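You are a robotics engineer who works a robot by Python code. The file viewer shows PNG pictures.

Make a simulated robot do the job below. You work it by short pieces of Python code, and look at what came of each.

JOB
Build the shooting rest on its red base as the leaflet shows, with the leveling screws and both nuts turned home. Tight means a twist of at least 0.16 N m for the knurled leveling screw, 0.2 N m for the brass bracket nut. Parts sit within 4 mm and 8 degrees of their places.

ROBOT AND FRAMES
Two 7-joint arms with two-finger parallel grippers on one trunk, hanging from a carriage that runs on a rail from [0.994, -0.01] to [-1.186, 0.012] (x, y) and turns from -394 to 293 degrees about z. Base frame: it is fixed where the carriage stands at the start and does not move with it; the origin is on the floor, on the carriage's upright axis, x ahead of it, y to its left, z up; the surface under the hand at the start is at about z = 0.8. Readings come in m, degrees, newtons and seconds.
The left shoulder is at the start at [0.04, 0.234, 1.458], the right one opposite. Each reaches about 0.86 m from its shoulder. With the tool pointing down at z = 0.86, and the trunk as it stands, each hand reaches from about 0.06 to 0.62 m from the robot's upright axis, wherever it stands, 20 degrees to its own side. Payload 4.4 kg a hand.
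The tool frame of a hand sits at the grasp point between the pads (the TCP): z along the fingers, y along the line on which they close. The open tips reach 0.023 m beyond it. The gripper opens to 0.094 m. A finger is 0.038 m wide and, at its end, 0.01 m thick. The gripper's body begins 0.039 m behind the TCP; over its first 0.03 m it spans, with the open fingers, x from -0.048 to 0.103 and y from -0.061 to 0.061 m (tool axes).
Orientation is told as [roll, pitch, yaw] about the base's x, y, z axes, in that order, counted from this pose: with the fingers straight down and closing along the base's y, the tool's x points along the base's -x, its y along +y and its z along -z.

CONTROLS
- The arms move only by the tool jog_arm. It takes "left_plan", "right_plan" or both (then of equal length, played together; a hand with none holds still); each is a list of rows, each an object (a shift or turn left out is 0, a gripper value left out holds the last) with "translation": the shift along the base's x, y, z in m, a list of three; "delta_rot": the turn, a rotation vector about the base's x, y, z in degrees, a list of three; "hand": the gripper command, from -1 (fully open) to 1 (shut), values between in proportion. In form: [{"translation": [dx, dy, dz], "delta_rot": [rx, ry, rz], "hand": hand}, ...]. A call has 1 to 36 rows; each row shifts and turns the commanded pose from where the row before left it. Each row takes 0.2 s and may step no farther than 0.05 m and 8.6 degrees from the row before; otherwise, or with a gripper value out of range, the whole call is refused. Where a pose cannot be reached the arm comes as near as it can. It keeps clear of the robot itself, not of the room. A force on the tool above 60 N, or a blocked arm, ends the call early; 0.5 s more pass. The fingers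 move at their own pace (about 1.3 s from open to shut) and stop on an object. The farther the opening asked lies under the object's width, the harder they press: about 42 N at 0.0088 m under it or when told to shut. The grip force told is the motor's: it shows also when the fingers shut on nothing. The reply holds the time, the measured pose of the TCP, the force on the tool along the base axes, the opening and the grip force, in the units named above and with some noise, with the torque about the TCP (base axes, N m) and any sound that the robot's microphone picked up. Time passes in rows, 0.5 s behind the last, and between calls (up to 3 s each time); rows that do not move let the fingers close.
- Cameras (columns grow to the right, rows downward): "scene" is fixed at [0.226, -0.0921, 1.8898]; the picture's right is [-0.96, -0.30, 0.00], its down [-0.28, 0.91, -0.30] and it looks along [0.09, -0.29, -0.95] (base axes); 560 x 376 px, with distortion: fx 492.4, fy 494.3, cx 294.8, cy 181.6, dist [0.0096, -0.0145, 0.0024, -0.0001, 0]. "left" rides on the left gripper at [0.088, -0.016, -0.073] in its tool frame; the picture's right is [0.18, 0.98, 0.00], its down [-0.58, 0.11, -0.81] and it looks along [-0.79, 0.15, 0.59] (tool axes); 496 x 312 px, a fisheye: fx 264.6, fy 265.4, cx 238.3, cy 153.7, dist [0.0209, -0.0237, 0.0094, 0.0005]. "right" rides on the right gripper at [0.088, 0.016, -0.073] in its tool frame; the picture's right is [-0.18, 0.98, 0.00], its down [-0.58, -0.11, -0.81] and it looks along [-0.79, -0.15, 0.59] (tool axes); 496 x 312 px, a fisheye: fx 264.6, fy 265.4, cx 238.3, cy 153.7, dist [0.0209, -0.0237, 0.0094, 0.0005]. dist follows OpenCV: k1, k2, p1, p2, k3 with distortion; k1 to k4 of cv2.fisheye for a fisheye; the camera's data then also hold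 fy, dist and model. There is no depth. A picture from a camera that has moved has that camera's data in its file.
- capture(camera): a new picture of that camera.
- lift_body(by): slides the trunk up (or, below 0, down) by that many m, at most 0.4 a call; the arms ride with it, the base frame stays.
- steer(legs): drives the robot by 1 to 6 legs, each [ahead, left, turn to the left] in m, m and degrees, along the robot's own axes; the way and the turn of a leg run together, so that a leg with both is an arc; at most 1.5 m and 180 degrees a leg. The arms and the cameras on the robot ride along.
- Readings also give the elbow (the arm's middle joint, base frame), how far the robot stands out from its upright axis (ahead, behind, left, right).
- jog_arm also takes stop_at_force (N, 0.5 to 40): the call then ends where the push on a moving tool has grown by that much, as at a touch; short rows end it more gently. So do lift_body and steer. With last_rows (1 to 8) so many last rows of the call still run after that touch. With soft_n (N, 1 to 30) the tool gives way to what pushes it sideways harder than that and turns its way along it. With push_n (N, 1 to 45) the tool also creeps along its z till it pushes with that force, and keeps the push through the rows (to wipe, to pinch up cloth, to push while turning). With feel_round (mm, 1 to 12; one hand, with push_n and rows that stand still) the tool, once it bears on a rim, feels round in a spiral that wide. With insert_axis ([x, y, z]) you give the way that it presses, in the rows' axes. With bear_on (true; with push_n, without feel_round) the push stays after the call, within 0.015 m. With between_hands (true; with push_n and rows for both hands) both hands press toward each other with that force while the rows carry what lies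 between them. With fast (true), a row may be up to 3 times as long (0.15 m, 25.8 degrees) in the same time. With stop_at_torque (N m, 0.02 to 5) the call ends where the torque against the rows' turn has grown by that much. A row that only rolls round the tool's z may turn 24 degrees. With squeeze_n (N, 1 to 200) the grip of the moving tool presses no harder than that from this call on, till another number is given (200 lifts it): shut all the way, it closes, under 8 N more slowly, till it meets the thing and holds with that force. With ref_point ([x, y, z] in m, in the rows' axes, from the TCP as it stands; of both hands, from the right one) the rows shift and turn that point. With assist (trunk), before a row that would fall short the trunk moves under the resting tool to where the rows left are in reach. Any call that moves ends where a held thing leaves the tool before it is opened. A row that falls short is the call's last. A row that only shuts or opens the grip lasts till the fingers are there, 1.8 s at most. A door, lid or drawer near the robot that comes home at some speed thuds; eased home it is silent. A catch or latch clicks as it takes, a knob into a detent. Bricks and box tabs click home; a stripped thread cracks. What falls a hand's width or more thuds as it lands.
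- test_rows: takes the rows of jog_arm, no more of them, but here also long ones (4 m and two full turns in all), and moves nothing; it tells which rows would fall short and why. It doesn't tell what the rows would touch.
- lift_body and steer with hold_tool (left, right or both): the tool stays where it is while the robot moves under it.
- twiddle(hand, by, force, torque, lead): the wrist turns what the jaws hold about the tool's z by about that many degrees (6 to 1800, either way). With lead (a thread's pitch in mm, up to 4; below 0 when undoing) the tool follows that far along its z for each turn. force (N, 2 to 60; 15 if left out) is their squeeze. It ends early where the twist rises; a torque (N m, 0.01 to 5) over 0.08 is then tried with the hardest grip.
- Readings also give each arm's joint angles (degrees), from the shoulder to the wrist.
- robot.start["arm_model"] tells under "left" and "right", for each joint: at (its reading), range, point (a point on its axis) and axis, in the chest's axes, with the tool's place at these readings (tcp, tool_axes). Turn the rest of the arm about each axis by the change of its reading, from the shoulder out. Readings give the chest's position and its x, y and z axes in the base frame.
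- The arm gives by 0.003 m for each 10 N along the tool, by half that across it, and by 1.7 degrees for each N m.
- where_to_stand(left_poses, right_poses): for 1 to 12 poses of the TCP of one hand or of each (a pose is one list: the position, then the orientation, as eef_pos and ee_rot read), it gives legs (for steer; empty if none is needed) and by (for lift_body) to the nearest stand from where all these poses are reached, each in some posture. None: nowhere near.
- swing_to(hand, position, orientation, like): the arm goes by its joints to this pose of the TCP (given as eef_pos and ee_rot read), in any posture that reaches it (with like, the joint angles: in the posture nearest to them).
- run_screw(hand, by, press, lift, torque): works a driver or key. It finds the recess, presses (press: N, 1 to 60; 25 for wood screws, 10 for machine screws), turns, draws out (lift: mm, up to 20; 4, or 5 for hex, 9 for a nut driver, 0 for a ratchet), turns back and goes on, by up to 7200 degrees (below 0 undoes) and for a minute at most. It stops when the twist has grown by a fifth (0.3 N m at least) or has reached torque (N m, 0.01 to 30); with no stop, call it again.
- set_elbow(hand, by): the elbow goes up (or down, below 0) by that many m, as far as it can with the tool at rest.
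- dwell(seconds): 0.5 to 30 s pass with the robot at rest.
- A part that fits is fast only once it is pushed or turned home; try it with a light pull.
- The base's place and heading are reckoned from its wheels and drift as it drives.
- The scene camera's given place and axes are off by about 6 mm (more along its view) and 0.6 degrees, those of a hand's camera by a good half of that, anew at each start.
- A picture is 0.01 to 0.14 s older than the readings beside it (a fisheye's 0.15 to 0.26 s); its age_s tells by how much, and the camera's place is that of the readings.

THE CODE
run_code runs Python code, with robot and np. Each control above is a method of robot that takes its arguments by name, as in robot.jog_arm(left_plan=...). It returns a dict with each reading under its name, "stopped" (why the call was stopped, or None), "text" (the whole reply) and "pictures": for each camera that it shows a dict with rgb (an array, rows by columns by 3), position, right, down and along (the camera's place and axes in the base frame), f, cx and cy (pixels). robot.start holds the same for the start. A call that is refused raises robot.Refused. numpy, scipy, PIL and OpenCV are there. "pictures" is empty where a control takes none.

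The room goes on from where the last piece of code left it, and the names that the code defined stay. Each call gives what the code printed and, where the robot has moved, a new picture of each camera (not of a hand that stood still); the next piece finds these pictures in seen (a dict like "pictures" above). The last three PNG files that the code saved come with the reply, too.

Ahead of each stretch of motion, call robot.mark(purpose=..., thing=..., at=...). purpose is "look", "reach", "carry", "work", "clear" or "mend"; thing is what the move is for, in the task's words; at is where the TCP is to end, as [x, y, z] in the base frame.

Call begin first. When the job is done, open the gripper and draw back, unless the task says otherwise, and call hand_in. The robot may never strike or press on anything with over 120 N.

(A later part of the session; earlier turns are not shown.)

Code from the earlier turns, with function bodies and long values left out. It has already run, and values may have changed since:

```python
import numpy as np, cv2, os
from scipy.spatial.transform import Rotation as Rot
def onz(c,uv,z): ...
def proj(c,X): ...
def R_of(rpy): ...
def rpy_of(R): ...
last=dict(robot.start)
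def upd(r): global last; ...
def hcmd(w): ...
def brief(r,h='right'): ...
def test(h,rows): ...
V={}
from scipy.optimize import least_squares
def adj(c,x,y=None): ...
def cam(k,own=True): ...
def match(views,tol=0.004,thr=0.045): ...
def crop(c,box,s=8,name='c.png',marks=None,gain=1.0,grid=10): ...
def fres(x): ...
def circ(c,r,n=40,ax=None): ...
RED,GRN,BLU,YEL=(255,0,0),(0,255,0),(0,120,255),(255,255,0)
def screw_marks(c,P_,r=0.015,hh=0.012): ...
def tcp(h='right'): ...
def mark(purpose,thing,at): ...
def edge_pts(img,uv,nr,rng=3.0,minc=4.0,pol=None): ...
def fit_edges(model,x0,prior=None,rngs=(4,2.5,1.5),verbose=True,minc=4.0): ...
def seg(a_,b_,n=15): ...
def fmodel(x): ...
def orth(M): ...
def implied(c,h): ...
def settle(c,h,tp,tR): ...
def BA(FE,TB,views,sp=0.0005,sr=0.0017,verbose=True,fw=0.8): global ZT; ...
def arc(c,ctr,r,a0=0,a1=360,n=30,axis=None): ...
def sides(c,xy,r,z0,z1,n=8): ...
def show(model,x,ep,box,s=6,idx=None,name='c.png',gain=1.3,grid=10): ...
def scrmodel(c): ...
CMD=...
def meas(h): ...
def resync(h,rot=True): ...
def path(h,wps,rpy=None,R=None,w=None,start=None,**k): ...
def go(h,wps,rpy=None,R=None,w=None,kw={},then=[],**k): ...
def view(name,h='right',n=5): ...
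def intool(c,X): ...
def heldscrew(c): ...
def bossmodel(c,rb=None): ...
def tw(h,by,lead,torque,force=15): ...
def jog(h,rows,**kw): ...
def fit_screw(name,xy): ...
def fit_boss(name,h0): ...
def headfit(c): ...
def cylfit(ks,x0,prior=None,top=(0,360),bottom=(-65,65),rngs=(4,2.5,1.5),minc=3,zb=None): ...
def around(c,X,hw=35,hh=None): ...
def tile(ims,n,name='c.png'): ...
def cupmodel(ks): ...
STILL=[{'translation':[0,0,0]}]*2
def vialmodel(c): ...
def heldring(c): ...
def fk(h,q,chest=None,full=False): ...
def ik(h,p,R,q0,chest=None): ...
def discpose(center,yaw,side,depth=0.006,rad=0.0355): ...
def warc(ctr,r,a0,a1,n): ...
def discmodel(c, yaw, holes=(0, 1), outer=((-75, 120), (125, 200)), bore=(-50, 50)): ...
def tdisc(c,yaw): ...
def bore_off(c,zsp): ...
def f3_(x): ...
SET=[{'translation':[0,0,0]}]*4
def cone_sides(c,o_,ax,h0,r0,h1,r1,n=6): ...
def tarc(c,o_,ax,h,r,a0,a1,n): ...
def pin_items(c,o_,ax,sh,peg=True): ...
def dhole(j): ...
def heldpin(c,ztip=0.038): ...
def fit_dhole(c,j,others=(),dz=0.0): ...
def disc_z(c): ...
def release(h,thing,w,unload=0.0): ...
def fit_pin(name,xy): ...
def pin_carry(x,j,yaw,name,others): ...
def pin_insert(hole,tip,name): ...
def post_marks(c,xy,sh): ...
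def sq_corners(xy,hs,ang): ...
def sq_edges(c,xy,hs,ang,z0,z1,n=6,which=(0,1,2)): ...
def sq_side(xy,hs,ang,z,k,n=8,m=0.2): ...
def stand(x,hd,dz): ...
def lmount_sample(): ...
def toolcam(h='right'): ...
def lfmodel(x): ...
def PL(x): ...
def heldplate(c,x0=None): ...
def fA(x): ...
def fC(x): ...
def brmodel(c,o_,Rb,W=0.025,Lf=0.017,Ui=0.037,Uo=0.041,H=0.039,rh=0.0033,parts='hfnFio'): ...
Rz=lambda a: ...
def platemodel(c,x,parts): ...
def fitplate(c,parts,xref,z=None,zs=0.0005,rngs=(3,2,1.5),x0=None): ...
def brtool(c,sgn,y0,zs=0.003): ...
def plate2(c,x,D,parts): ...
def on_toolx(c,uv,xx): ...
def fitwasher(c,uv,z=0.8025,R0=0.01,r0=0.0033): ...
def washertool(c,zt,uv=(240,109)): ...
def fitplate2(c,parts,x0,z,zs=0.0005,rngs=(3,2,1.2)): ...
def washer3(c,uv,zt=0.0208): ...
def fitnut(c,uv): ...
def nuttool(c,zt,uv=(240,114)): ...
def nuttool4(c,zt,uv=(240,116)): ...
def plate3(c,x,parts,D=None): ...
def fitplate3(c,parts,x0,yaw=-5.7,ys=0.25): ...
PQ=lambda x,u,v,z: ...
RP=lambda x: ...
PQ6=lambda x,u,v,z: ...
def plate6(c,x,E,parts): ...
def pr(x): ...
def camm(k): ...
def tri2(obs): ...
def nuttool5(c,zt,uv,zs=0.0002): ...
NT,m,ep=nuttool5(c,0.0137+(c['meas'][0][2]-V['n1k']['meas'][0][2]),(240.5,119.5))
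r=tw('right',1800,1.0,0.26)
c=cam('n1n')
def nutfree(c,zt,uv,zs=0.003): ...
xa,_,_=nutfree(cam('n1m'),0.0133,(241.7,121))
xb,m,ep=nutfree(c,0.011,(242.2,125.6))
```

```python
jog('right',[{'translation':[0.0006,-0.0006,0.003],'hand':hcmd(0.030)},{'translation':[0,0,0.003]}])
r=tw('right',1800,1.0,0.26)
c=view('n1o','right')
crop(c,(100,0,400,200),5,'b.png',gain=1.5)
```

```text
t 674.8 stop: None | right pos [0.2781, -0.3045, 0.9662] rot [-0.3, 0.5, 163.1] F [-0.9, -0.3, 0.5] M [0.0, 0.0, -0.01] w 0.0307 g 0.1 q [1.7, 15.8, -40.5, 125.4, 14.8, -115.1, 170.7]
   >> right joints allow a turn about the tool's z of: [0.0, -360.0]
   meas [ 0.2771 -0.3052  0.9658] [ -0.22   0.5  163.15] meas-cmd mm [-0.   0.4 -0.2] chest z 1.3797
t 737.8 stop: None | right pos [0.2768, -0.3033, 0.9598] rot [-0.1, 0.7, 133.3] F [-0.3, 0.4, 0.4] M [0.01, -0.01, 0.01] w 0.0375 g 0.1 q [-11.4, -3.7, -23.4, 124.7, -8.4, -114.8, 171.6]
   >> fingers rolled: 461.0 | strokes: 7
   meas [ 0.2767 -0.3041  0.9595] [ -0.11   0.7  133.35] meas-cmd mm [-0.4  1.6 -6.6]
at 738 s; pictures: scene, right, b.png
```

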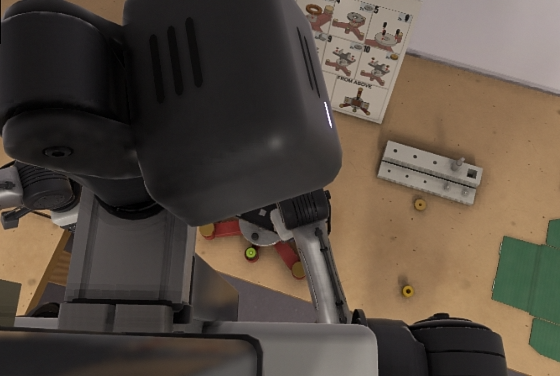

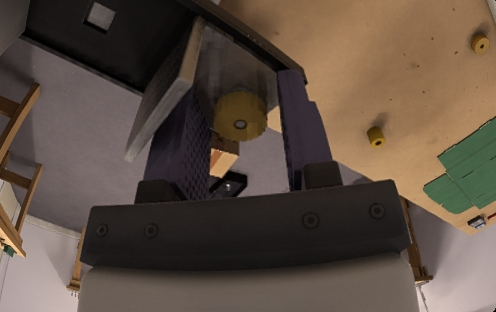

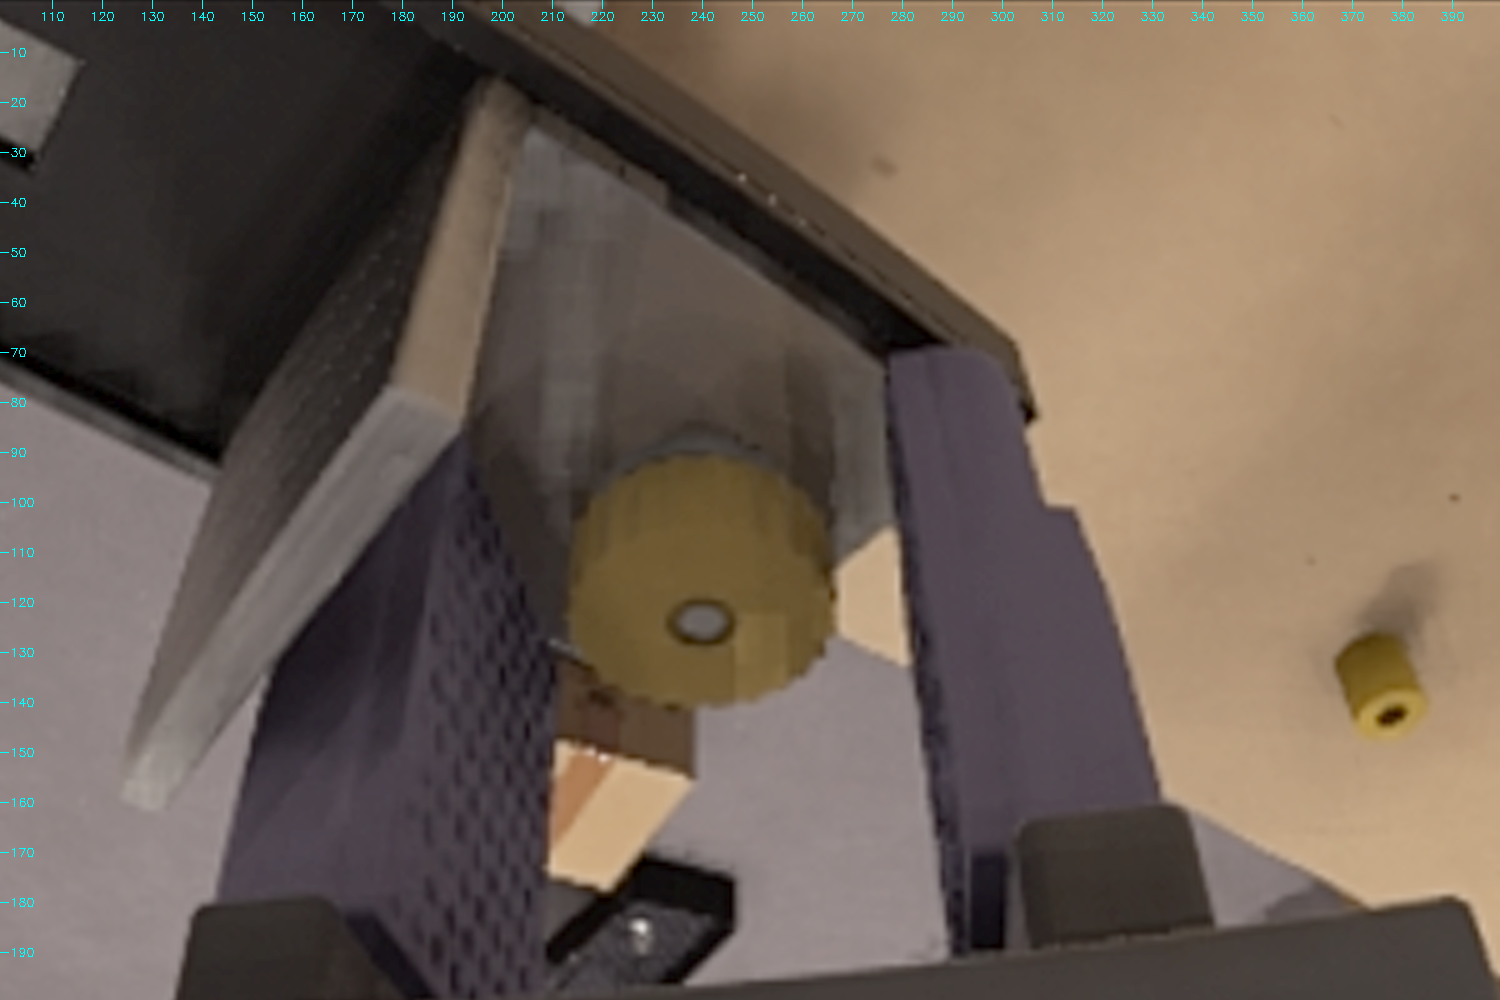

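```python
c=cam('n1o'); xb,m,ep=nutfree(c,0.0095,(239.7,123.9)); print('nut top world',c['meas'][0]+c['meas'][1]@xb)
p=CMD['right'][0].copy()
tgt=np.array([0.2780,-0.3045,0.9645])
rows=[{'translation':[0,0,0.003],'hand':hcmd(0.031)}]+path('right',[tgt],rpy=[0,0,-60],astep=8.0,start=(p+[0,0,0.003],CMD['right'][1]))
r=test('right',rows)
if 'every row' in r['text']:
    jog('right',rows+STILL)
    c=view('n1p','right'); xb,m,ep=nutfree(c,0.014,(240,119)); print('nut top world',c['meas'][0]+c['meas'][1]@xb)
    show(m,xb,ep,(150,40,350,180),7,name='b.png',gain=1.4)
```

```text
fit [0.0026 0.0001 0.0084] sd [0.23 0.06 0.23] n [57, 10, 16] med px 0.2697897233594219
nut top world [ 0.2785 -0.3062  0.9512]
25 rows: every row is in reach
t 743.3 stop: None | right pos [0.2794, -0.3042, 0.9657] rot [0.1, 0.1, -60.0] F [-0.4, 0.5, 0.4] M [0.01, -0.03, 0.0] w 0.0313 g 0.1 q [-12.7, -9.6, -20.2, 124.9, -14.5, -115.4, -2.1]
   >> right joints allow a turn about the tool's z of: [0.0, -170.0]
   meas [ 0.2798 -0.3042  0.9649] [  0.14   0.12 -60.03] meas-cmd mm [1.8 0.3 0.4] chest z 1.381
fit [ 0.0008 -0.0009  0.0144] sd [0.21 0.05 0.23] n [60, 10, 16] med px 0.18622334052178802
nut top world [ 0.2787 -0.3038  0.9504]
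at 743 s; pictures: scene, right, b.png
```

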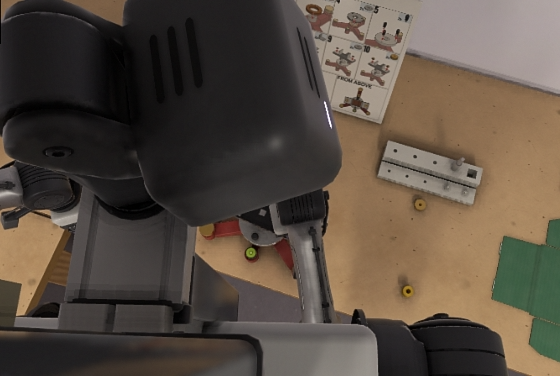

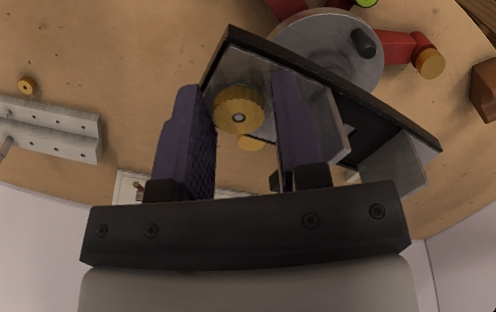

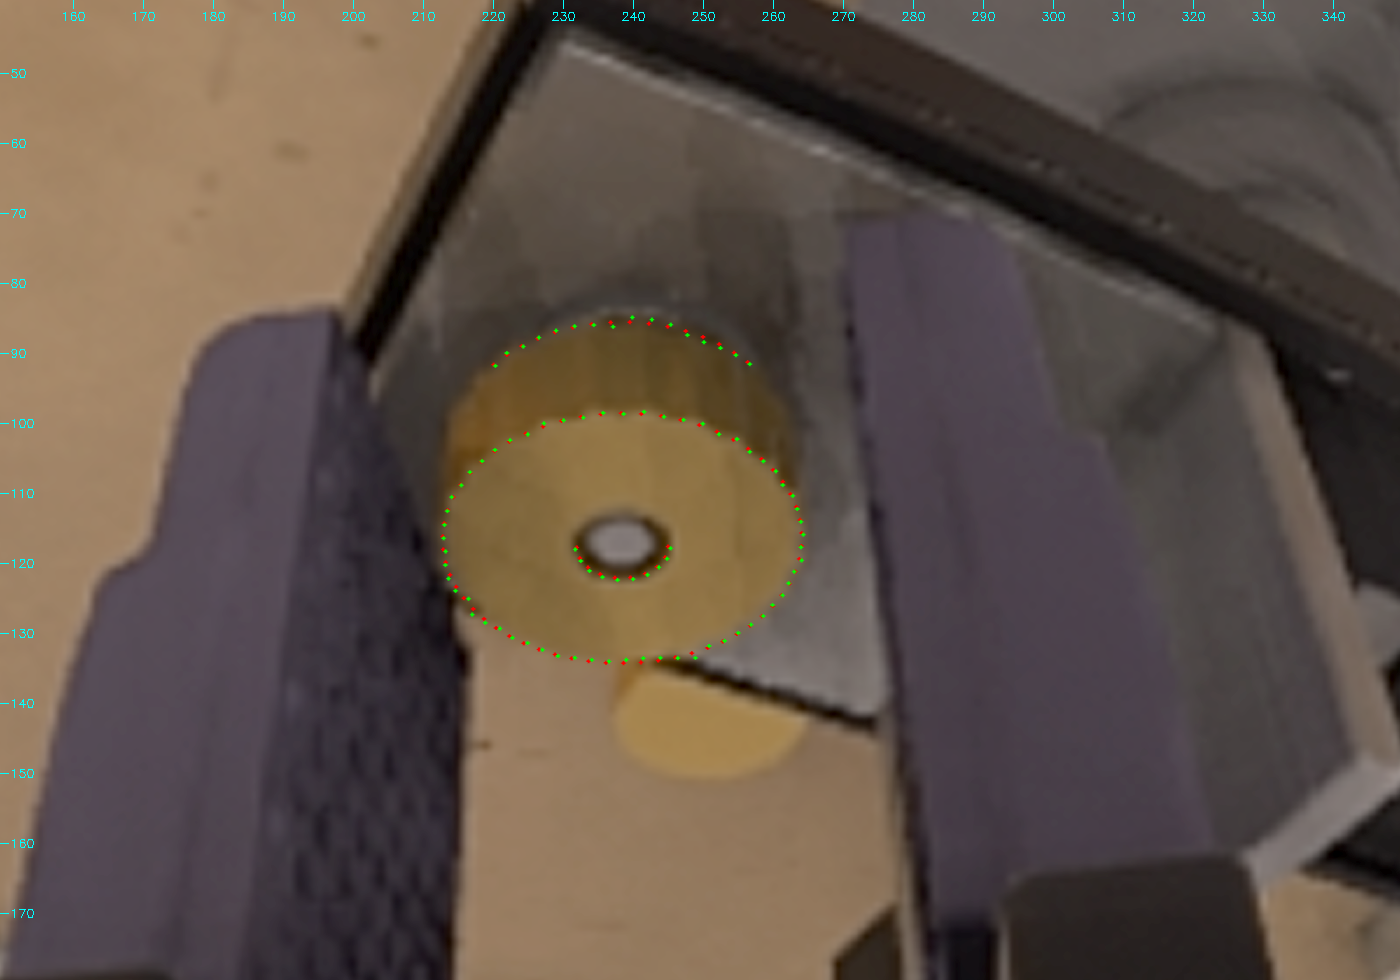

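```python
print(robot.start['arm_model']['right'].keys() if hasattr(robot.start['arm_model']['right'],'keys') else robot.start['arm_model']['right'])
am=robot.start['arm_model']['right']
for k,v in am.items(): print(k,v)
print(last['right_elbow'],last['right_joint angles'])
test('right',[{'delta_rot':[0,0,-8]}]*20)
```

```text
dict_keys(['at', 'range', 'point', 'axis', 'slides', 'tcp', 'tool_axes'])
at [-26.19, 85.82, -11.13, 126.59, 62.43, -63.44, 42.65]
range [[-66.0, 170.0], [-23.0, 147.0], [-147.0, 147.0], [2.0, 144.0], [-164.0, 164.0], [-115.0, 115.0], [-172.0, 172.0]]
point [[0.04, -0.1614, 0.0], [0.04, -0.2344, 0.0], [0.0364, -0.3464, -0.0073], [0.0528, -0.6074, -0.0434], [0.1354, -0.5691, -0.1029], [0.281, -0.435, -0.202], [0.281, -0.435, -0.257]]
axis [[0.0, -1.0, 0.0], [-0.8973, 0.0, 0.4414], [-0.0321, -0.9973, -0.0653], [0.6052, -0.0714, 0.7929], [0.6578, 0.6058, -0.4475], [0.6776, -0.7355, 0.0004], [0.0, -0.0006, -1.0]]
slides [False, False, False, False, False, False, False]
tcp [0.281, -0.4351, -0.364]
tool_axes [[-1.0, -0.0001, 0.0], [-0.0001, 1.0, -0.0006], [0.0, -0.0006, -1.0]]
[0.1284, -0.0366, 1.0157] [-12.7, -9.6, -20.2, 124.9, -14.5, -115.4, -2.1]
20 rows: every row is in reach
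at 743 s; pictures: scene
```

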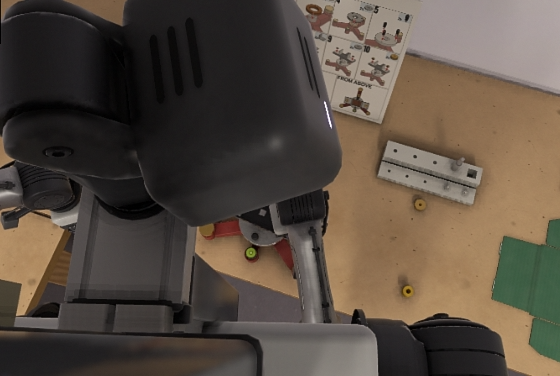

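```python
jog('right',[{'translation':[-0.0013,0.0002,0.001]}])
r=tw('right',1080,1.0,0.26)
c=view('n1q','right')
crop(c,(100,0,400,200),5,'b.png',gain=1.5)
```

```text
t 744.0 stop: None | right pos [0.2776, -0.3028, 0.9661] rot [0.1, 0.1, -60.1] F [-0.1, -0.1, -0.1] M [0.03, 0.03, 0.0] w 0.0313 g 0.1 q [-13.1, -10.1, -19.7, 125.2, -15.0, -115.3, -2.9]
   >> right joints allow a turn about the tool's z of: [0.0, -170.0]
   meas [ 0.2774 -0.3035  0.9661] [  0.11   0.14 -60.15] meas-cmd mm [0.7 0.8 0.6] chest z 1.3813
t 764.1 stop: the arm has no room for the strokes | right pos [0.2772, -0.302, 0.9653] rot [-0.3, 0.5, -59.9] F [0.6, 0.5, 0.5] M [0.01, 0.02, 0.05] w 0.0232 g 12.7 q [-13.0, -9.9, -19.9, 125.0, -15.4, -115.5, -2.9]
   >> fingers rolled: 3.0 | strokes: 3 | stopped: the arm has no room for the strokes
   meas [ 0.2773 -0.3028  0.9653] [ -0.31   0.47 -59.89] meas-cmd mm [ 0.6  1.5 -0.2]
at 764 s; pictures: scene, right, b.png
```

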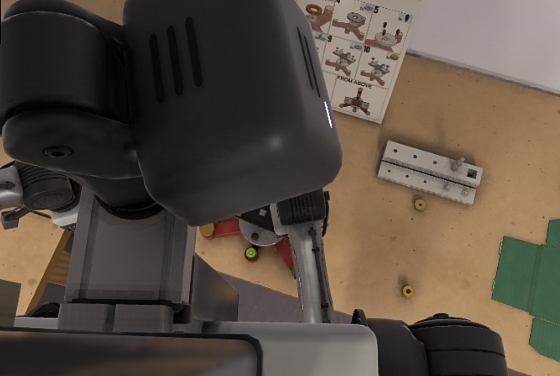

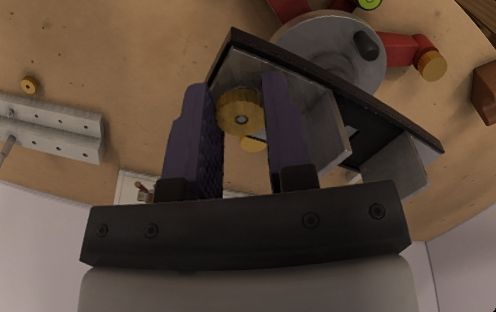

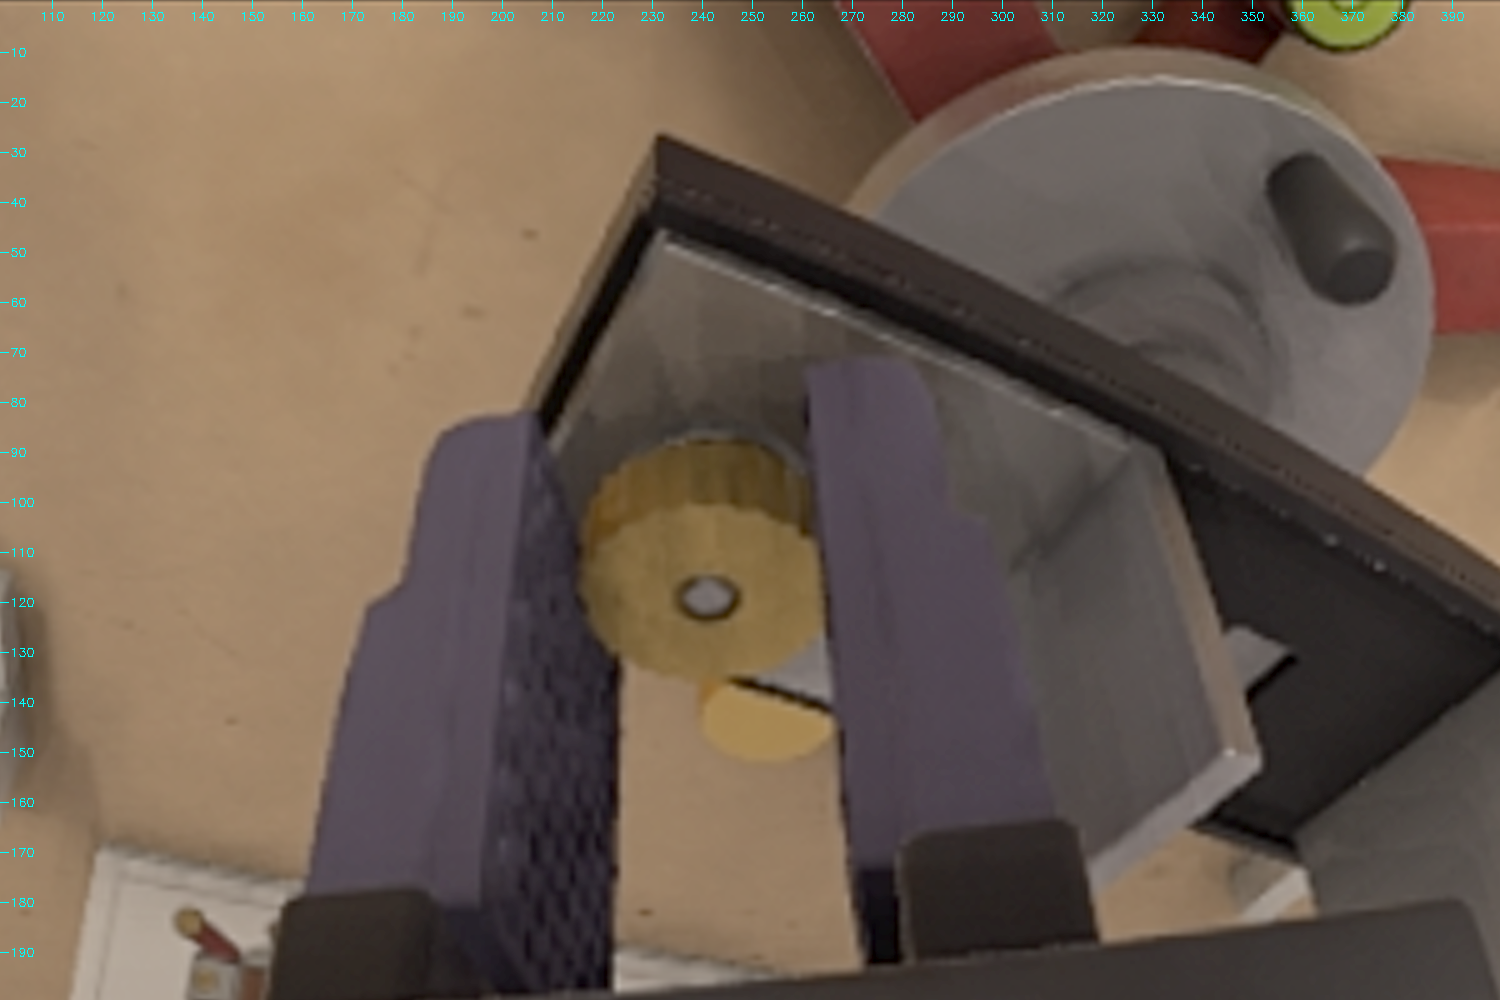

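```python
def ikq2(h,p,R,q0,q2,chest):
    def res(q):
        pp,RR=fk(h,q,chest); return np.r_[(pp-p)*1000,Rot.from_matrix(RR@R.T).as_rotvec()*200,(q[1]-q2)]
    s=least_squares(res,q0); return s.x
cR=np.array(last['chest axes']).T
for P_,nm,q00 in [(np.array([0.2775,-0.304,0.964]),'S2',last['right_joint angles']),(np.array([0.434,-0.32,0.964]),'S1',[36,8.6,-74.8,101.1,37.4,-101.1,65])]:
  for dz in (0,0.05,0.08):
    ch=(np.array(last['chest position'])+[0,0,dz],cR); q=np.array(q00,float)
    for q2 in (-20,-10,0,10,20,30,40):
        q=ikq2('right',P_,R_of([0,0,-60]),q,q2,ch); e=fk('right',q,ch,True)[2][3]
        print(nm,dz,q.round(0),'elbow',e.round(3))
```

```text
S2 0 [ -16.  -20.  -13.  125.  -24. -111.  -15.] elbow [ 0.184 -0.004  1.037]
S2 0 [ -13.  -10.  -20.  125.  -15. -115.   -3.] elbow [ 0.13  -0.033  1.017]
S2 0 [  -9.    0.  -27.  125.   -4. -117.   10.] elbow [ 0.078 -0.074  1.007]
S2 0 [  -3.   10.  -35.  125.    7. -116.   25.] elbow [ 0.029 -0.126  1.009]
S2 0 [   6.   20.  -46.  125.   20. -113.   41.] elbow [-0.013 -0.193  1.026]
S2 0 [  22.   30.  -65.  125.   34. -104.   60.] elbow [-0.045 -0.285  1.073]
S2 0 [ 44.  34. -90. 125.  44. -90.  76.] elbow [-0.043 -0.375  1.147]
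S2 0.05 [ -18.  -20.  -10.  118.  -22. -102.  -15.] elbow [0.179 0.006 1.089]
S2 0.05 [ -15.  -10.  -17.  118.  -14. -105.   -3.] elbow [ 0.125 -0.02   1.069]
S2 0.05 [ -11.   -0.  -25.  118.   -5. -107.    9.] elbow [ 0.073 -0.058  1.059]
S2 0.05 [  -6.   10.  -34.  118.    5. -107.   23.] elbow [ 0.024 -0.109  1.059]
S2 0.05 [   3.   20.  -46.  118.   17. -105.   38.] elbow [-0.018 -0.175  1.073]
S2 0.05 [ 20.  30. -67. 118.  30. -96.  57.] elbow [-0.048 -0.273  1.117]
S2 0.05 [ 39.  34. -90. 118.  39. -85.  73.] elbow [-0.044 -0.355  1.175]
S2 0.08 [-18. -20.  -8. 113. -22. -96. -14.] elbow [0.178 0.007 1.119]
S2 0.08 [ -16.  -10.  -16.  113.  -14. -100.   -3.] elbow [ 0.124 -0.017  1.1  ]
S2 0.08 [ -12.    0.  -24.  113.   -5. -102.    9.] elbow [ 0.071 -0.053  1.089]
S2 0.08 [  -7.   10.  -34.  113.    5. -102.   22.] elbow [ 0.022 -0.103  1.089]
S2 0.08 [  2.  20. -47. 113.  15. -99.  37.] elbow [-0.02  -0.17   1.103]
S2 0.08 [ 20.  30. -70. 113.  29. -91.  57.] elbow [-0.047 -0.273  1.147]
S2 0.08 [ 36.  33. -90. 113.  37. -82.  70.] elbow [-0.042 -0.344  1.194]
S1 0 [   0.  -20.  -31.  102.  -18. -111.   12.] elbow [ 0.218 -0.092  1.035]
S1 0 [   8.  -10.  -41.  102.   -3. -114.   27.] elbow [ 0.174 -0.151  1.022]
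S1 0 [  18.    0.  -54.  102.   16. -112.   45.] elbow [ 0.134 -0.229  1.032]
S1 0 [ 42.  10. -81. 102.  43. -97.  71.] elbow [ 0.11  -0.36   1.107]
S1 0 [ 50.  11. -90. 102.  50. -90.  77.] elbow [ 0.113 -0.392  1.142]
S1 0 [ 50.  11. -90. 102.  50. -90.  77.] elbow [ 0.111 -0.393  1.142]
S1 0 [ 50.  12. -90. 103.  50. -90.  77.] elbow [ 0.108 -0.393  1.142]
S1 0.05 [  -2.  -20.  -28.   95.  -19. -103.   11.] elbow [ 0.214 -0.082  1.084]
S1 0.05 [   5.  -10.  -39.   95.   -5. -105.   25.] elbow [ 0.169 -0.136  1.07 ]
S1 0.05 [  16.    0.  -53.   95.   13. -104.   42.] elbow [ 0.129 -0.212  1.075]
S1 0.05 [ 45.  10. -90.  95.  45. -87.  73.] elbow [ 0.113 -0.37   1.167]
S1 0.05 [ 45.  10. -90.  96.  45. -86.  73.] elbow [ 0.111 -0.37   1.167]
S1 0.05 [ 45.  11. -90.  96.  45. -86.  73.] elbow [ 0.109 -0.37   1.167]
S1 0.05 [ 45.  11. -90.  96.  45. -86.  73.] elbow [ 0.106 -0.371  1.167]
S1 0.08 [ -2. -20. -27.  91. -19. -97.  11.] elbow [ 0.212 -0.08   1.113]
S1 0.08 [   4.  -10.  -38.   91.   -5. -100.   24.] elbow [ 0.168 -0.132  1.099]
S1 0.08 [ 15.   0. -54.  91.  12. -99.  41.] elbow [ 0.128 -0.207  1.104]
S1 0.08 [ 42.   9. -90.  91.  43. -84.  70.] elbow [ 0.114 -0.356  1.185]
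S1 0.08 [ 42.  10. -90.  91.  43. -83.  70.] elbow [ 0.112 -0.357  1.185]
S1 0.08 [ 42.  10. -90.  92.  43. -83.  70.] elbow [ 0.109 -0.357  1.185]
S1 0.08 [ 42.  10. -90.  92.  43. -83.  70.] elbow [ 0.107 -0.358  1.185]
at 764 s; pictures: none, as the robot has not moved
```

```python
mark('mend','first brass nut',CMD['right'][0])
jog('right',[{'hand':hcmd(0.031)}])
r=upd(robot.lift_body(by=0.06,hold_tool='both')); brief(r,'right'); print(r['text'])
for h in ('right','left'):
    p,R=meas(h); print(h,p,rpy_of(R),'moved mm',((p-CMD[h][0])*1e3).round(1)); resync(h)
c=view('n1r','right'); xb,m,ep=nutfree(c,0.015,(241,118)); print('nut top world',c['meas'][0]+c['meas'][1]@xb)
show(m,xb,ep,(150,40,350,180),7,name='b.png',gain=1.4)
```

```text
t 764.9 stop: None | right pos [0.2772, -0.302, 0.9653] rot [-0.3, 0.5, -59.9] F [0.6, 0.2, 0.3] M [0.03, 0.0, 0.0] w 0.0311 g 0.0 q [-13.0, -9.9, -19.9, 125.0, -15.4, -115.5, -2.9]
   >> right joints allow a turn about the tool's z of: [0.0, 0.0]
   meas [ 0.2773 -0.3028  0.9653] [ -0.32   0.47 -59.88] meas-cmd mm [-0.  -0.  -0.1] chest z 1.3813
t 765.4 stop: None | right pos [0.2772, -0.302, 0.9653] rot [-0.3, 0.5, -59.9] F [-0.1, 0.0, 0.1] M [0.02, 0.03, 0.0] w 0.0311 g 0.0 q [-13.0, -9.9, -19.9, 125.0, -15.4, -115.5, -2.9]
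time_s: 765.4
left_eef_pos: [0.6758, -0.2123, 0.97]
left_ee_rot: [0.0, 0.0, -146.9]
left_contact_force: [0.2, -0.2, 0.1]
left_moment: [-0.03, 0.01, -0.01]
left_gripper_width: 0.0748
left_finger_force: 0.1
left_joint angles: [48.8, 68.9, -91.9, 126.0, 52.2, -67.8, -7.8]
left_elbow: [0.8819, 0.0, 1.2702]
right_eef_pos: [0.2772, -0.302, 0.9653]
right_ee_rot: [-0.3, 0.5, -59.9]
right_contact_force: [-0.1, 0.0, 0.1]
right_moment: [0.02, 0.03, 0.0]
right_gripper_width: 0.0311
right_finger_force: 0.0
right_joint angles: [-13.0, -9.9, -19.9, 125.0, -15.4, -115.5, -2.9]
right_elbow: [0.1293, -0.0353, 1.0151]
right hand out of reach, approached as far as the arm can: row 1
trunk travel left (down, up): [-0.598, 0.172]
robot x, y, heading: [0.2912, -0.0029, -74.1]
stands out: [0.364, 0.094, 0.642, 0.301]
chest position: [0.2868, -0.0021, 1.3813]
chest axes: [[0.2774, -0.9608, 0.0], [0.9608, 0.2774, 0.0], [0.0, 0.0, 1.0]]
right [ 0.2773 -0.3028  0.9653] [ -0.3139   0.4692 -59.8863] moved mm [-0.   0.1 -0. ]
left [ 0.6755 -0.2123  0.9697] [  -0.0373   -0.0428 -146.7917] moved mm [ 0.5  2.7 -0.3]
fit [-0.0008  0.0001  0.0146] sd [0.22 0.06 0.23] n [60, 10, 16] med px 0.2075711736485033
nut top world [ 0.2776 -0.3033  0.9507]
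at 765 s; pictures: scene, right, b.png
```

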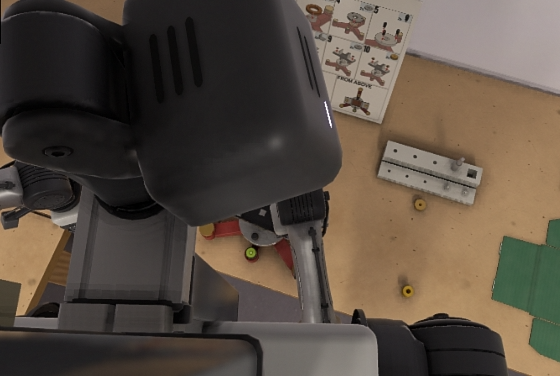

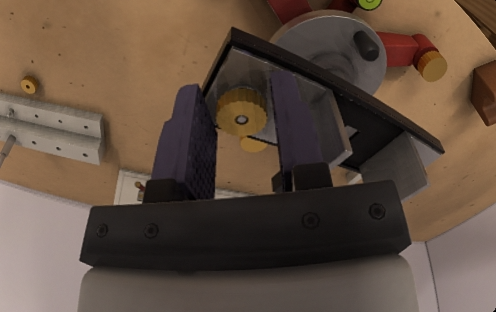

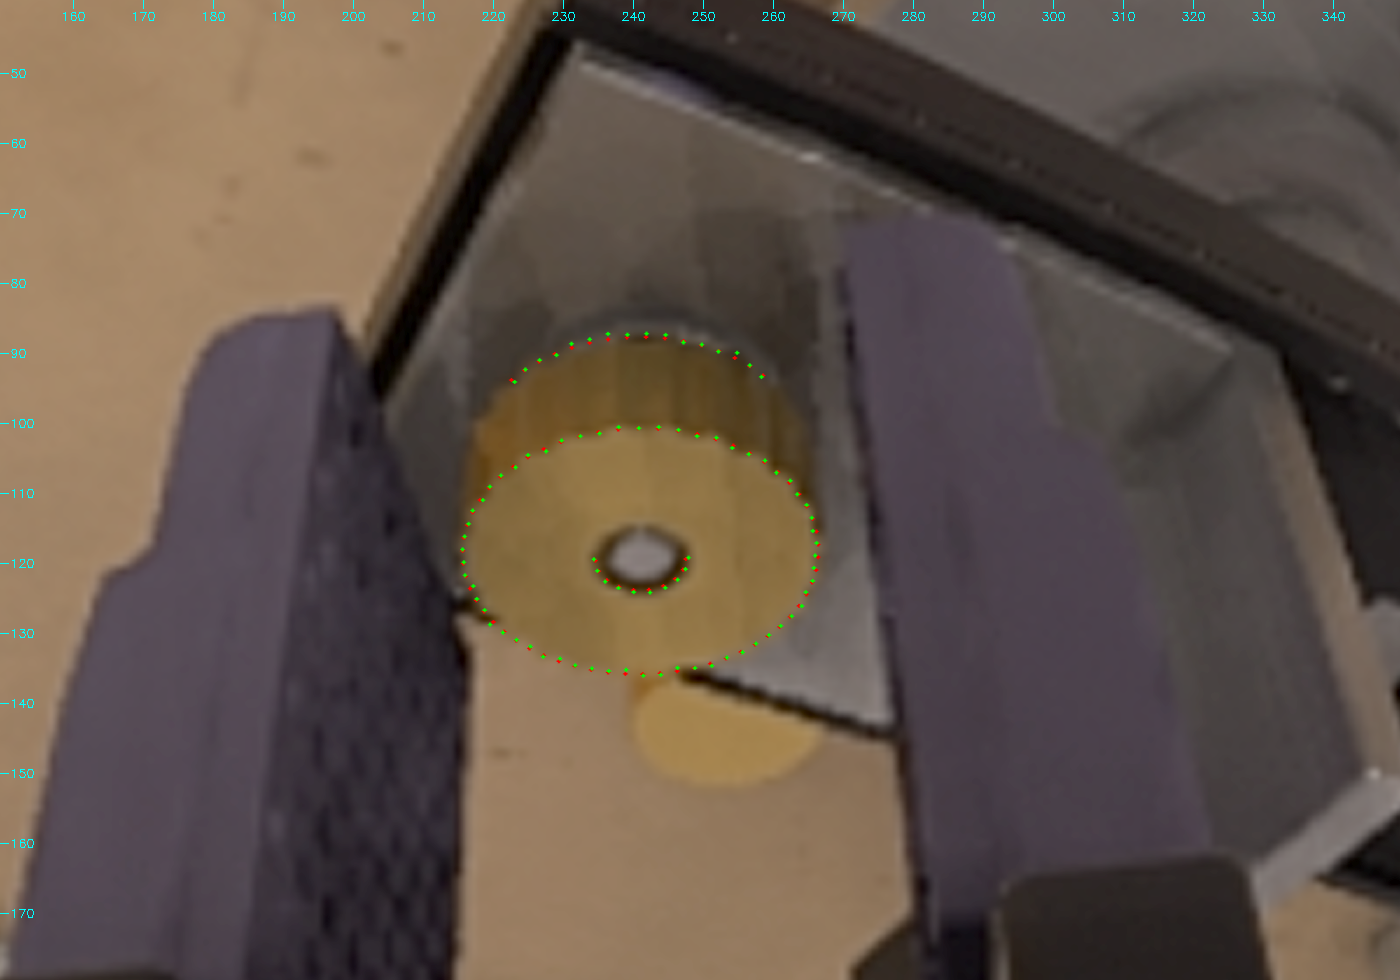

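```python
mark('mend','first brass nut',CMD['right'][0]+[0,0,0.06])
r=upd(robot.lift_body(by=0.06)); brief(r,'right'); print(r['chest position'],r['right_elbow'])
for h in ('right','left'):
    p,R=meas(h); print(h,p,rpy_of(R),'moved mm',((p-CMD[h][0])*1e3).round(1)); resync(h)
ch=(np.array(last['chest position']),cR); q0=np.array(last['right_joint angles']); 
for q2 in (20,26,30):
    q1=ikq2('right',CMD['right'][0],R_of([0,0,-60]),[10,25,-55,125,25,-108,50],q2,ch)
    P_=np.array([fk('right',q0+(q1-q0)*t,ch)[0] for t in np.linspace(0,1,11)])
    print(q1.round(0),'max dev',(P_-P_[0]).min(0).round(3),(P_-P_[0]).max(0).round(3))
test('right',[{'translation':[0,0,-0.02]}]*3+[{'delta_rot':[0,0,-8]}]*20)
```

```text
t 766.7 stop: None | right pos [0.2771, -0.3023, 1.0241] rot [-0.3, 0.5, -59.9] F [0.5, 0.2, 0.1] M [0.0, 0.04, 0.0] w 0.0311 g 0.0 q [-13.1, -10.0, -19.8, 124.9, -15.4, -115.3, -3.0]
[0.2863, -0.0036, 1.4416] [0.1298, -0.0323, 1.0778]
right [ 0.2779 -0.3026  1.0244] [ -0.3113   0.4617 -59.9254] moved mm [ 0.7  0.2 59.1]
left [ 0.6766 -0.2123  1.0285] [  -0.0217    0.0067 -146.9214] moved mm [ 1.1 -0.  58.9]
[   6.   20.  -47.  125.   20. -113.   42.] max dev [ 0.    -0.011 -0.001] [0.024 0.001 0.011]
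[  14.   26.  -57.  125.   28. -109.   52.] max dev [ 0.    -0.016 -0.001] [0.041 0.001 0.02 ]
[  23.   30.  -66.  125.   34. -104.   61.] max dev [ 0.    -0.021 -0.001] [0.059 0.001 0.03 ]
23 rows: every row is in reach
at 767 s; pictures: scene, right, left
```

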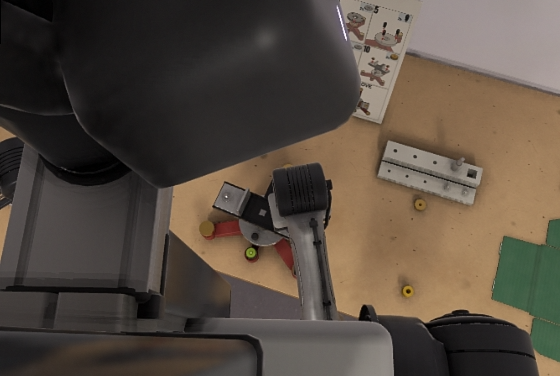

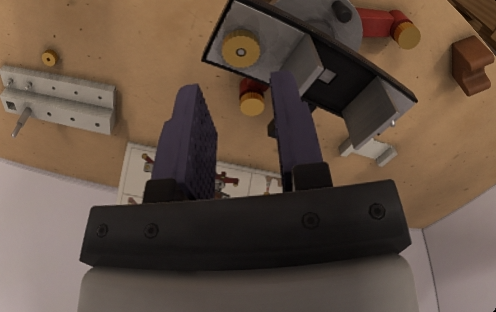

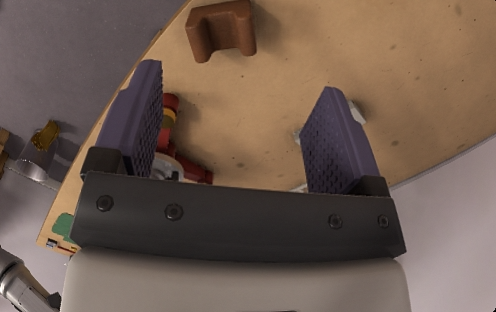

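```python
mark('mend','first brass nut',[0.2778,-0.3038,0.9655])
r=upd(robot.swing_to(hand='right',position=[0.2778,-0.3038,1.02],orientation=[0,0,-6],like=[24,31,-68,124,34,-102,8])); brief(r,'right')
CMD['right']=[np.array([0.2778,-0.3038,1.02]),R_of([0,0,-6])]
go('right',[[0.2778,-0.3038,0.982]],step=0.02,then=SET)
c=view('n1s','right'); uv=proj(c,[0.278,-0.304,0.9505]); xb,m,ep=nutfree(c,0.0315,uv,zs=0.001); print('nut top world',c['meas'][0]+c['meas'][1]@xb)
show(m,xb,ep,(150,20,350,160),7,name='b.png',gain=1.4)
```

```text
t 768.9 stop: None | right pos [0.2782, -0.304, 1.0185] rot [-0.1, 0.1, -6.3] F [-0.1, -0.4, -0.2] M [0.0, -0.01, 0.0] w 0.0311 g 0.1 q [23.8, 30.7, -67.8, 124.3, 34.1, -102.1, 7.7]
t 770.3 stop: None | right pos [0.2783, -0.3038, 0.9823] rot [-0.1, 0.1, -5.8] F [-0.7, 0.1, -0.3] M [0.0, 0.01, 0.04] w 0.0311 g 0.1 q [22.2, 30.7, -69.5, 119.1, 31.4, -96.7, 5.3]
   >> right joints allow a turn about the tool's z of: [200.0, -230.0]
   meas [ 0.2781 -0.3042  0.9827] [-0.09  0.04 -5.79] meas-cmd mm [ 0.3 -0.4  0.7] chest z 1.4415
fit [ 0.0003 -0.0004  0.0323] sd [0.21 0.06 0.25] n [56, 10, 16] med px 0.15149603526933794
nut top world [ 0.2777 -0.3046  0.9503]
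at 770 s; pictures: scene, right, b.png
```

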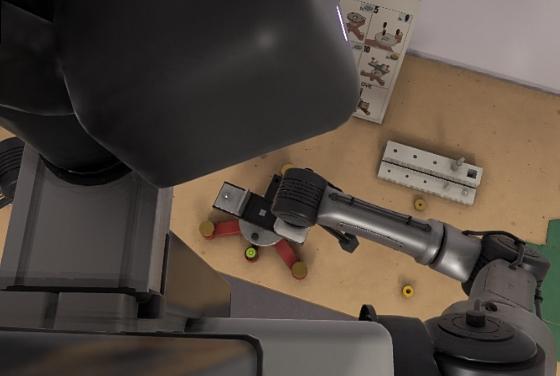

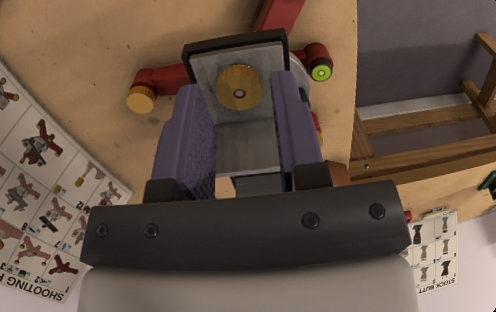

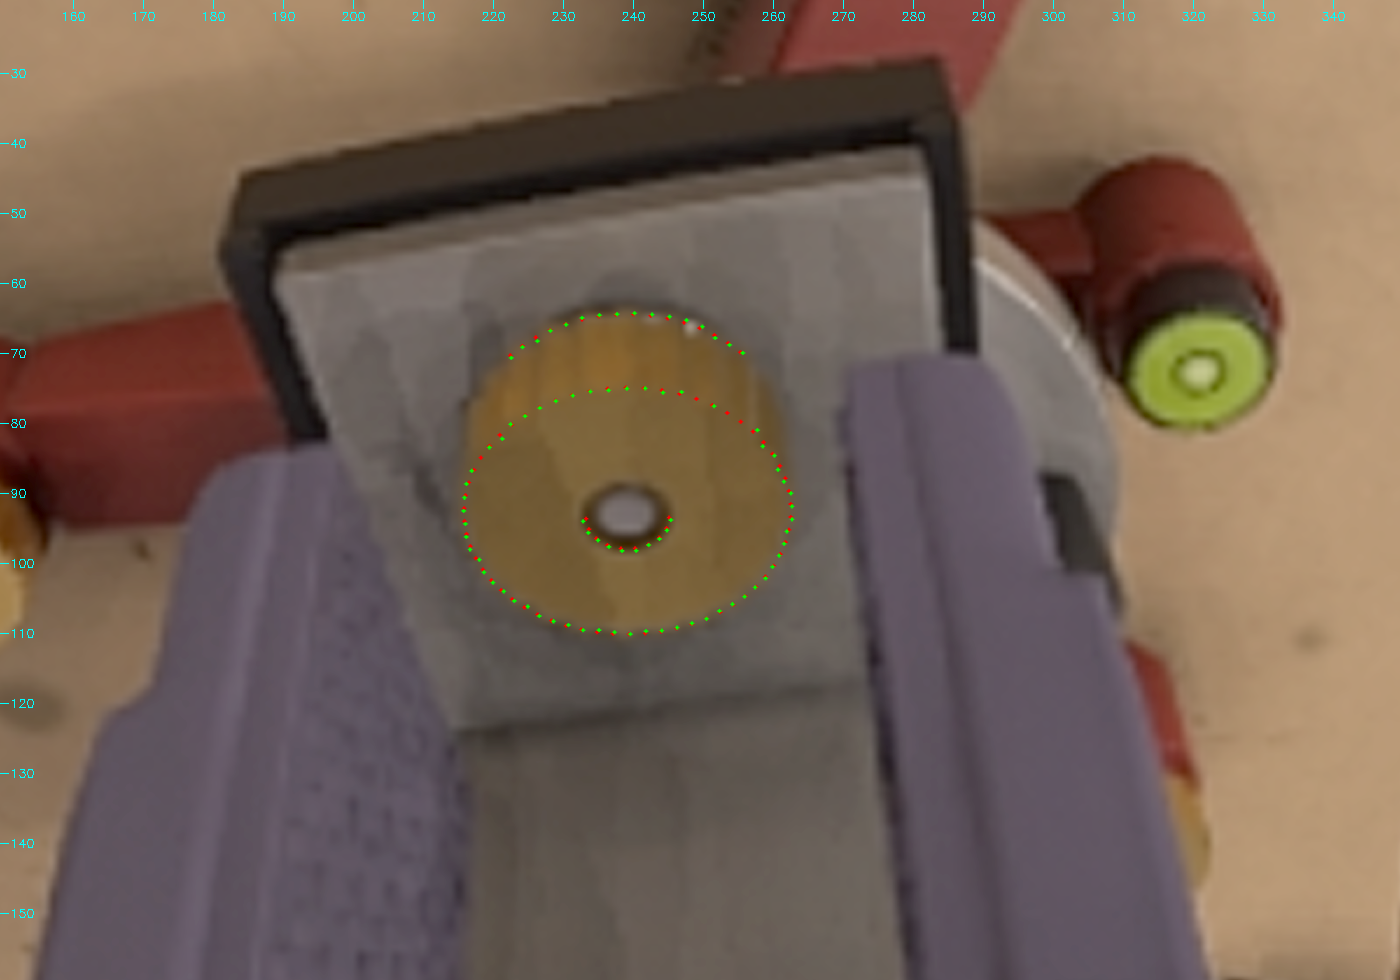

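```python
mark('work','first brass nut',[0.2775,-0.304,0.963])
go('right',[[0.2775,-0.3042,0.9645]],step=0.01)
r=tw('right',1080,1.0,0.26)
c=view('n1t','right')
crop(c,(100,0,400,200),5,'b.png',gain=1.5)
```

```text
t 771.2 stop: None | right pos [0.2786, -0.305, 0.9641] rot [-0.1, 0.1, -5.8] F [0.7, 0.1, 0.3] M [0.03, 0.0, -0.04] w 0.0311 g 0.1 q [21.5, 30.3, -70.1, 116.3, 30.2, -94.0, 4.4]
   >> right joints allow a turn about the tool's z of: [200.0, -230.0]
   meas [ 0.2787 -0.3051  0.9638] [-0.07  0.01 -5.86] meas-cmd mm [ 1.2 -0.9 -0.7] chest z 1.4415
t 805.1 stop: the twist at the wrist rose to the torque asked for | right pos [0.28, -0.302, 0.9643] rot [0.2, 0.3, -47.1] F [-1.9, -0.2, 0.5] M [-0.01, -0.03, -0.01] w 0.0357 g 0.1 q [7.6, 23.5, -53.3, 116.1, 20.7, -100.8, 31.7]
   >> fingers rolled: 216.0 | strokes: 5 | stopped: the twist at the wrist rose to the torque asked for
   meas [ 0.2808 -0.3022  0.964 ] [  0.2    0.21 -47.13] meas-cmd mm [ 3.3  2.  -0.5]
at 805 s; pictures: scene, right, b.png
```

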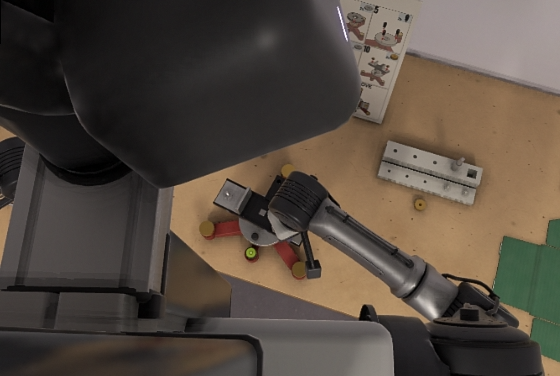

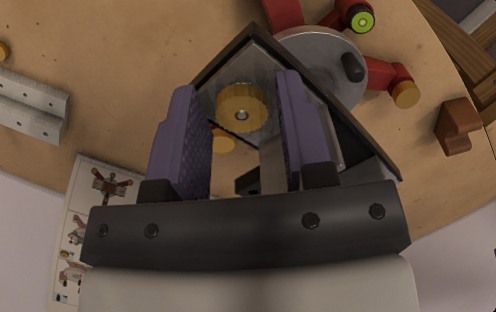

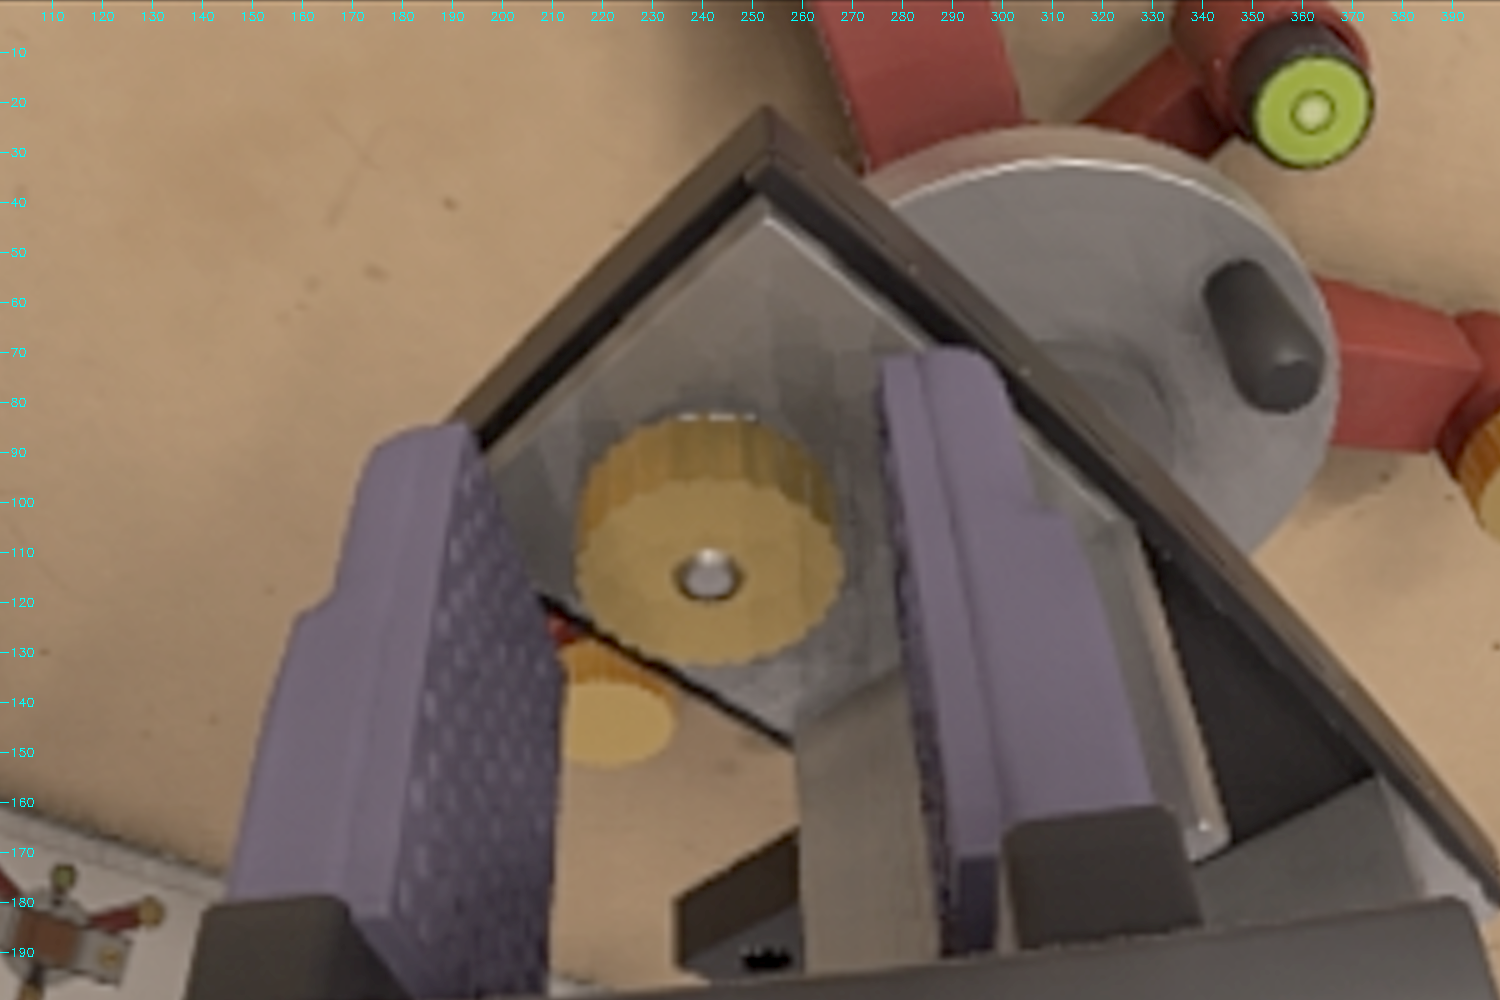

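```python
p=CMD['right'][0].copy()
mark('clear','first brass nut',p+[0,0,0.05])
jog('right',[{'hand':hcmd(0.029)}])
go('right',[p+[-0.001,0,0.05]],step=0.02,then=STILL)
c=view('n1u','right'); s=view('sc_n1','scene')
xx=np.r_[np.array([0.3557,-0.3117,0.9306])+c['tp']-c['meas'][0],-0.0099,0,0]
outl=np.vstack([seg(PQ6(xx,a[0],a[1],0.003),PQ6(xx,b[0],b[1],0.003),20)[0] for a,b in [((-.0958,.0287),(.0958,.0287)),((-.0958,-.0287),(.0958,-.0287)),((-.0958,.0287),(-.0958,-.0287))]])
heads=[np.array([0.2554,-0.2384,0.8484]),np.array([0.4708,-0.2623,0.8484]),np.array([0.3425,-0.437,0.8484])]
crop(c,(100,0,496,200),4,'b.png',[(proj(c,outl),RED)]+[(proj(c,circ(h_+c['tp']-c['meas'][0],0.0165,20)),GRN) for h_ in heads[1:]],gain=1.5)
crop(s,(170,140,340,300),7,'a.png',[(proj(s,circ(h_,0.0165,20)),GRN) for h_ in heads]+[(proj(s,outl),RED)],gain=1.3)
```

```text
t 806.1 stop: None | right pos [0.2801, -0.3019, 0.9644] rot [0.2, 0.3, -47.1] F [0.1, 0.1, 0.0] M [0.01, 0.0, -0.01] w 0.029 g 0.1 q [7.6, 23.5, -53.3, 116.1, 20.7, -100.8, 31.7]
   >> right joints allow a turn about the tool's z of: [140.0, -270.0]
   meas [ 0.2809 -0.3021  0.9641] [  0.21   0.21 -47.13] meas-cmd mm [0.1 0.1 0. ] chest z 1.4415
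t 807.4 stop: None | right pos [0.2808, -0.3013, 1.0138] rot [0.2, 0.2, -47.1] F [-0.5, -0.6, -0.2] M [-0.01, 0.03, 0.02] w 0.029 g 0.1 q [9.4, 23.0, -51.5, 123.5, 23.2, -109.5, 33.5]
   >> right joints allow a turn about the tool's z of: [180.0, -270.0]
   meas [ 0.2809 -0.3021  1.014 ] [  0.23   0.17 -47.17] meas-cmd mm [ 1.   0.1 -0. ] chest z 1.4415
at 807 s; pictures: scene, right, b.png, a.png
```

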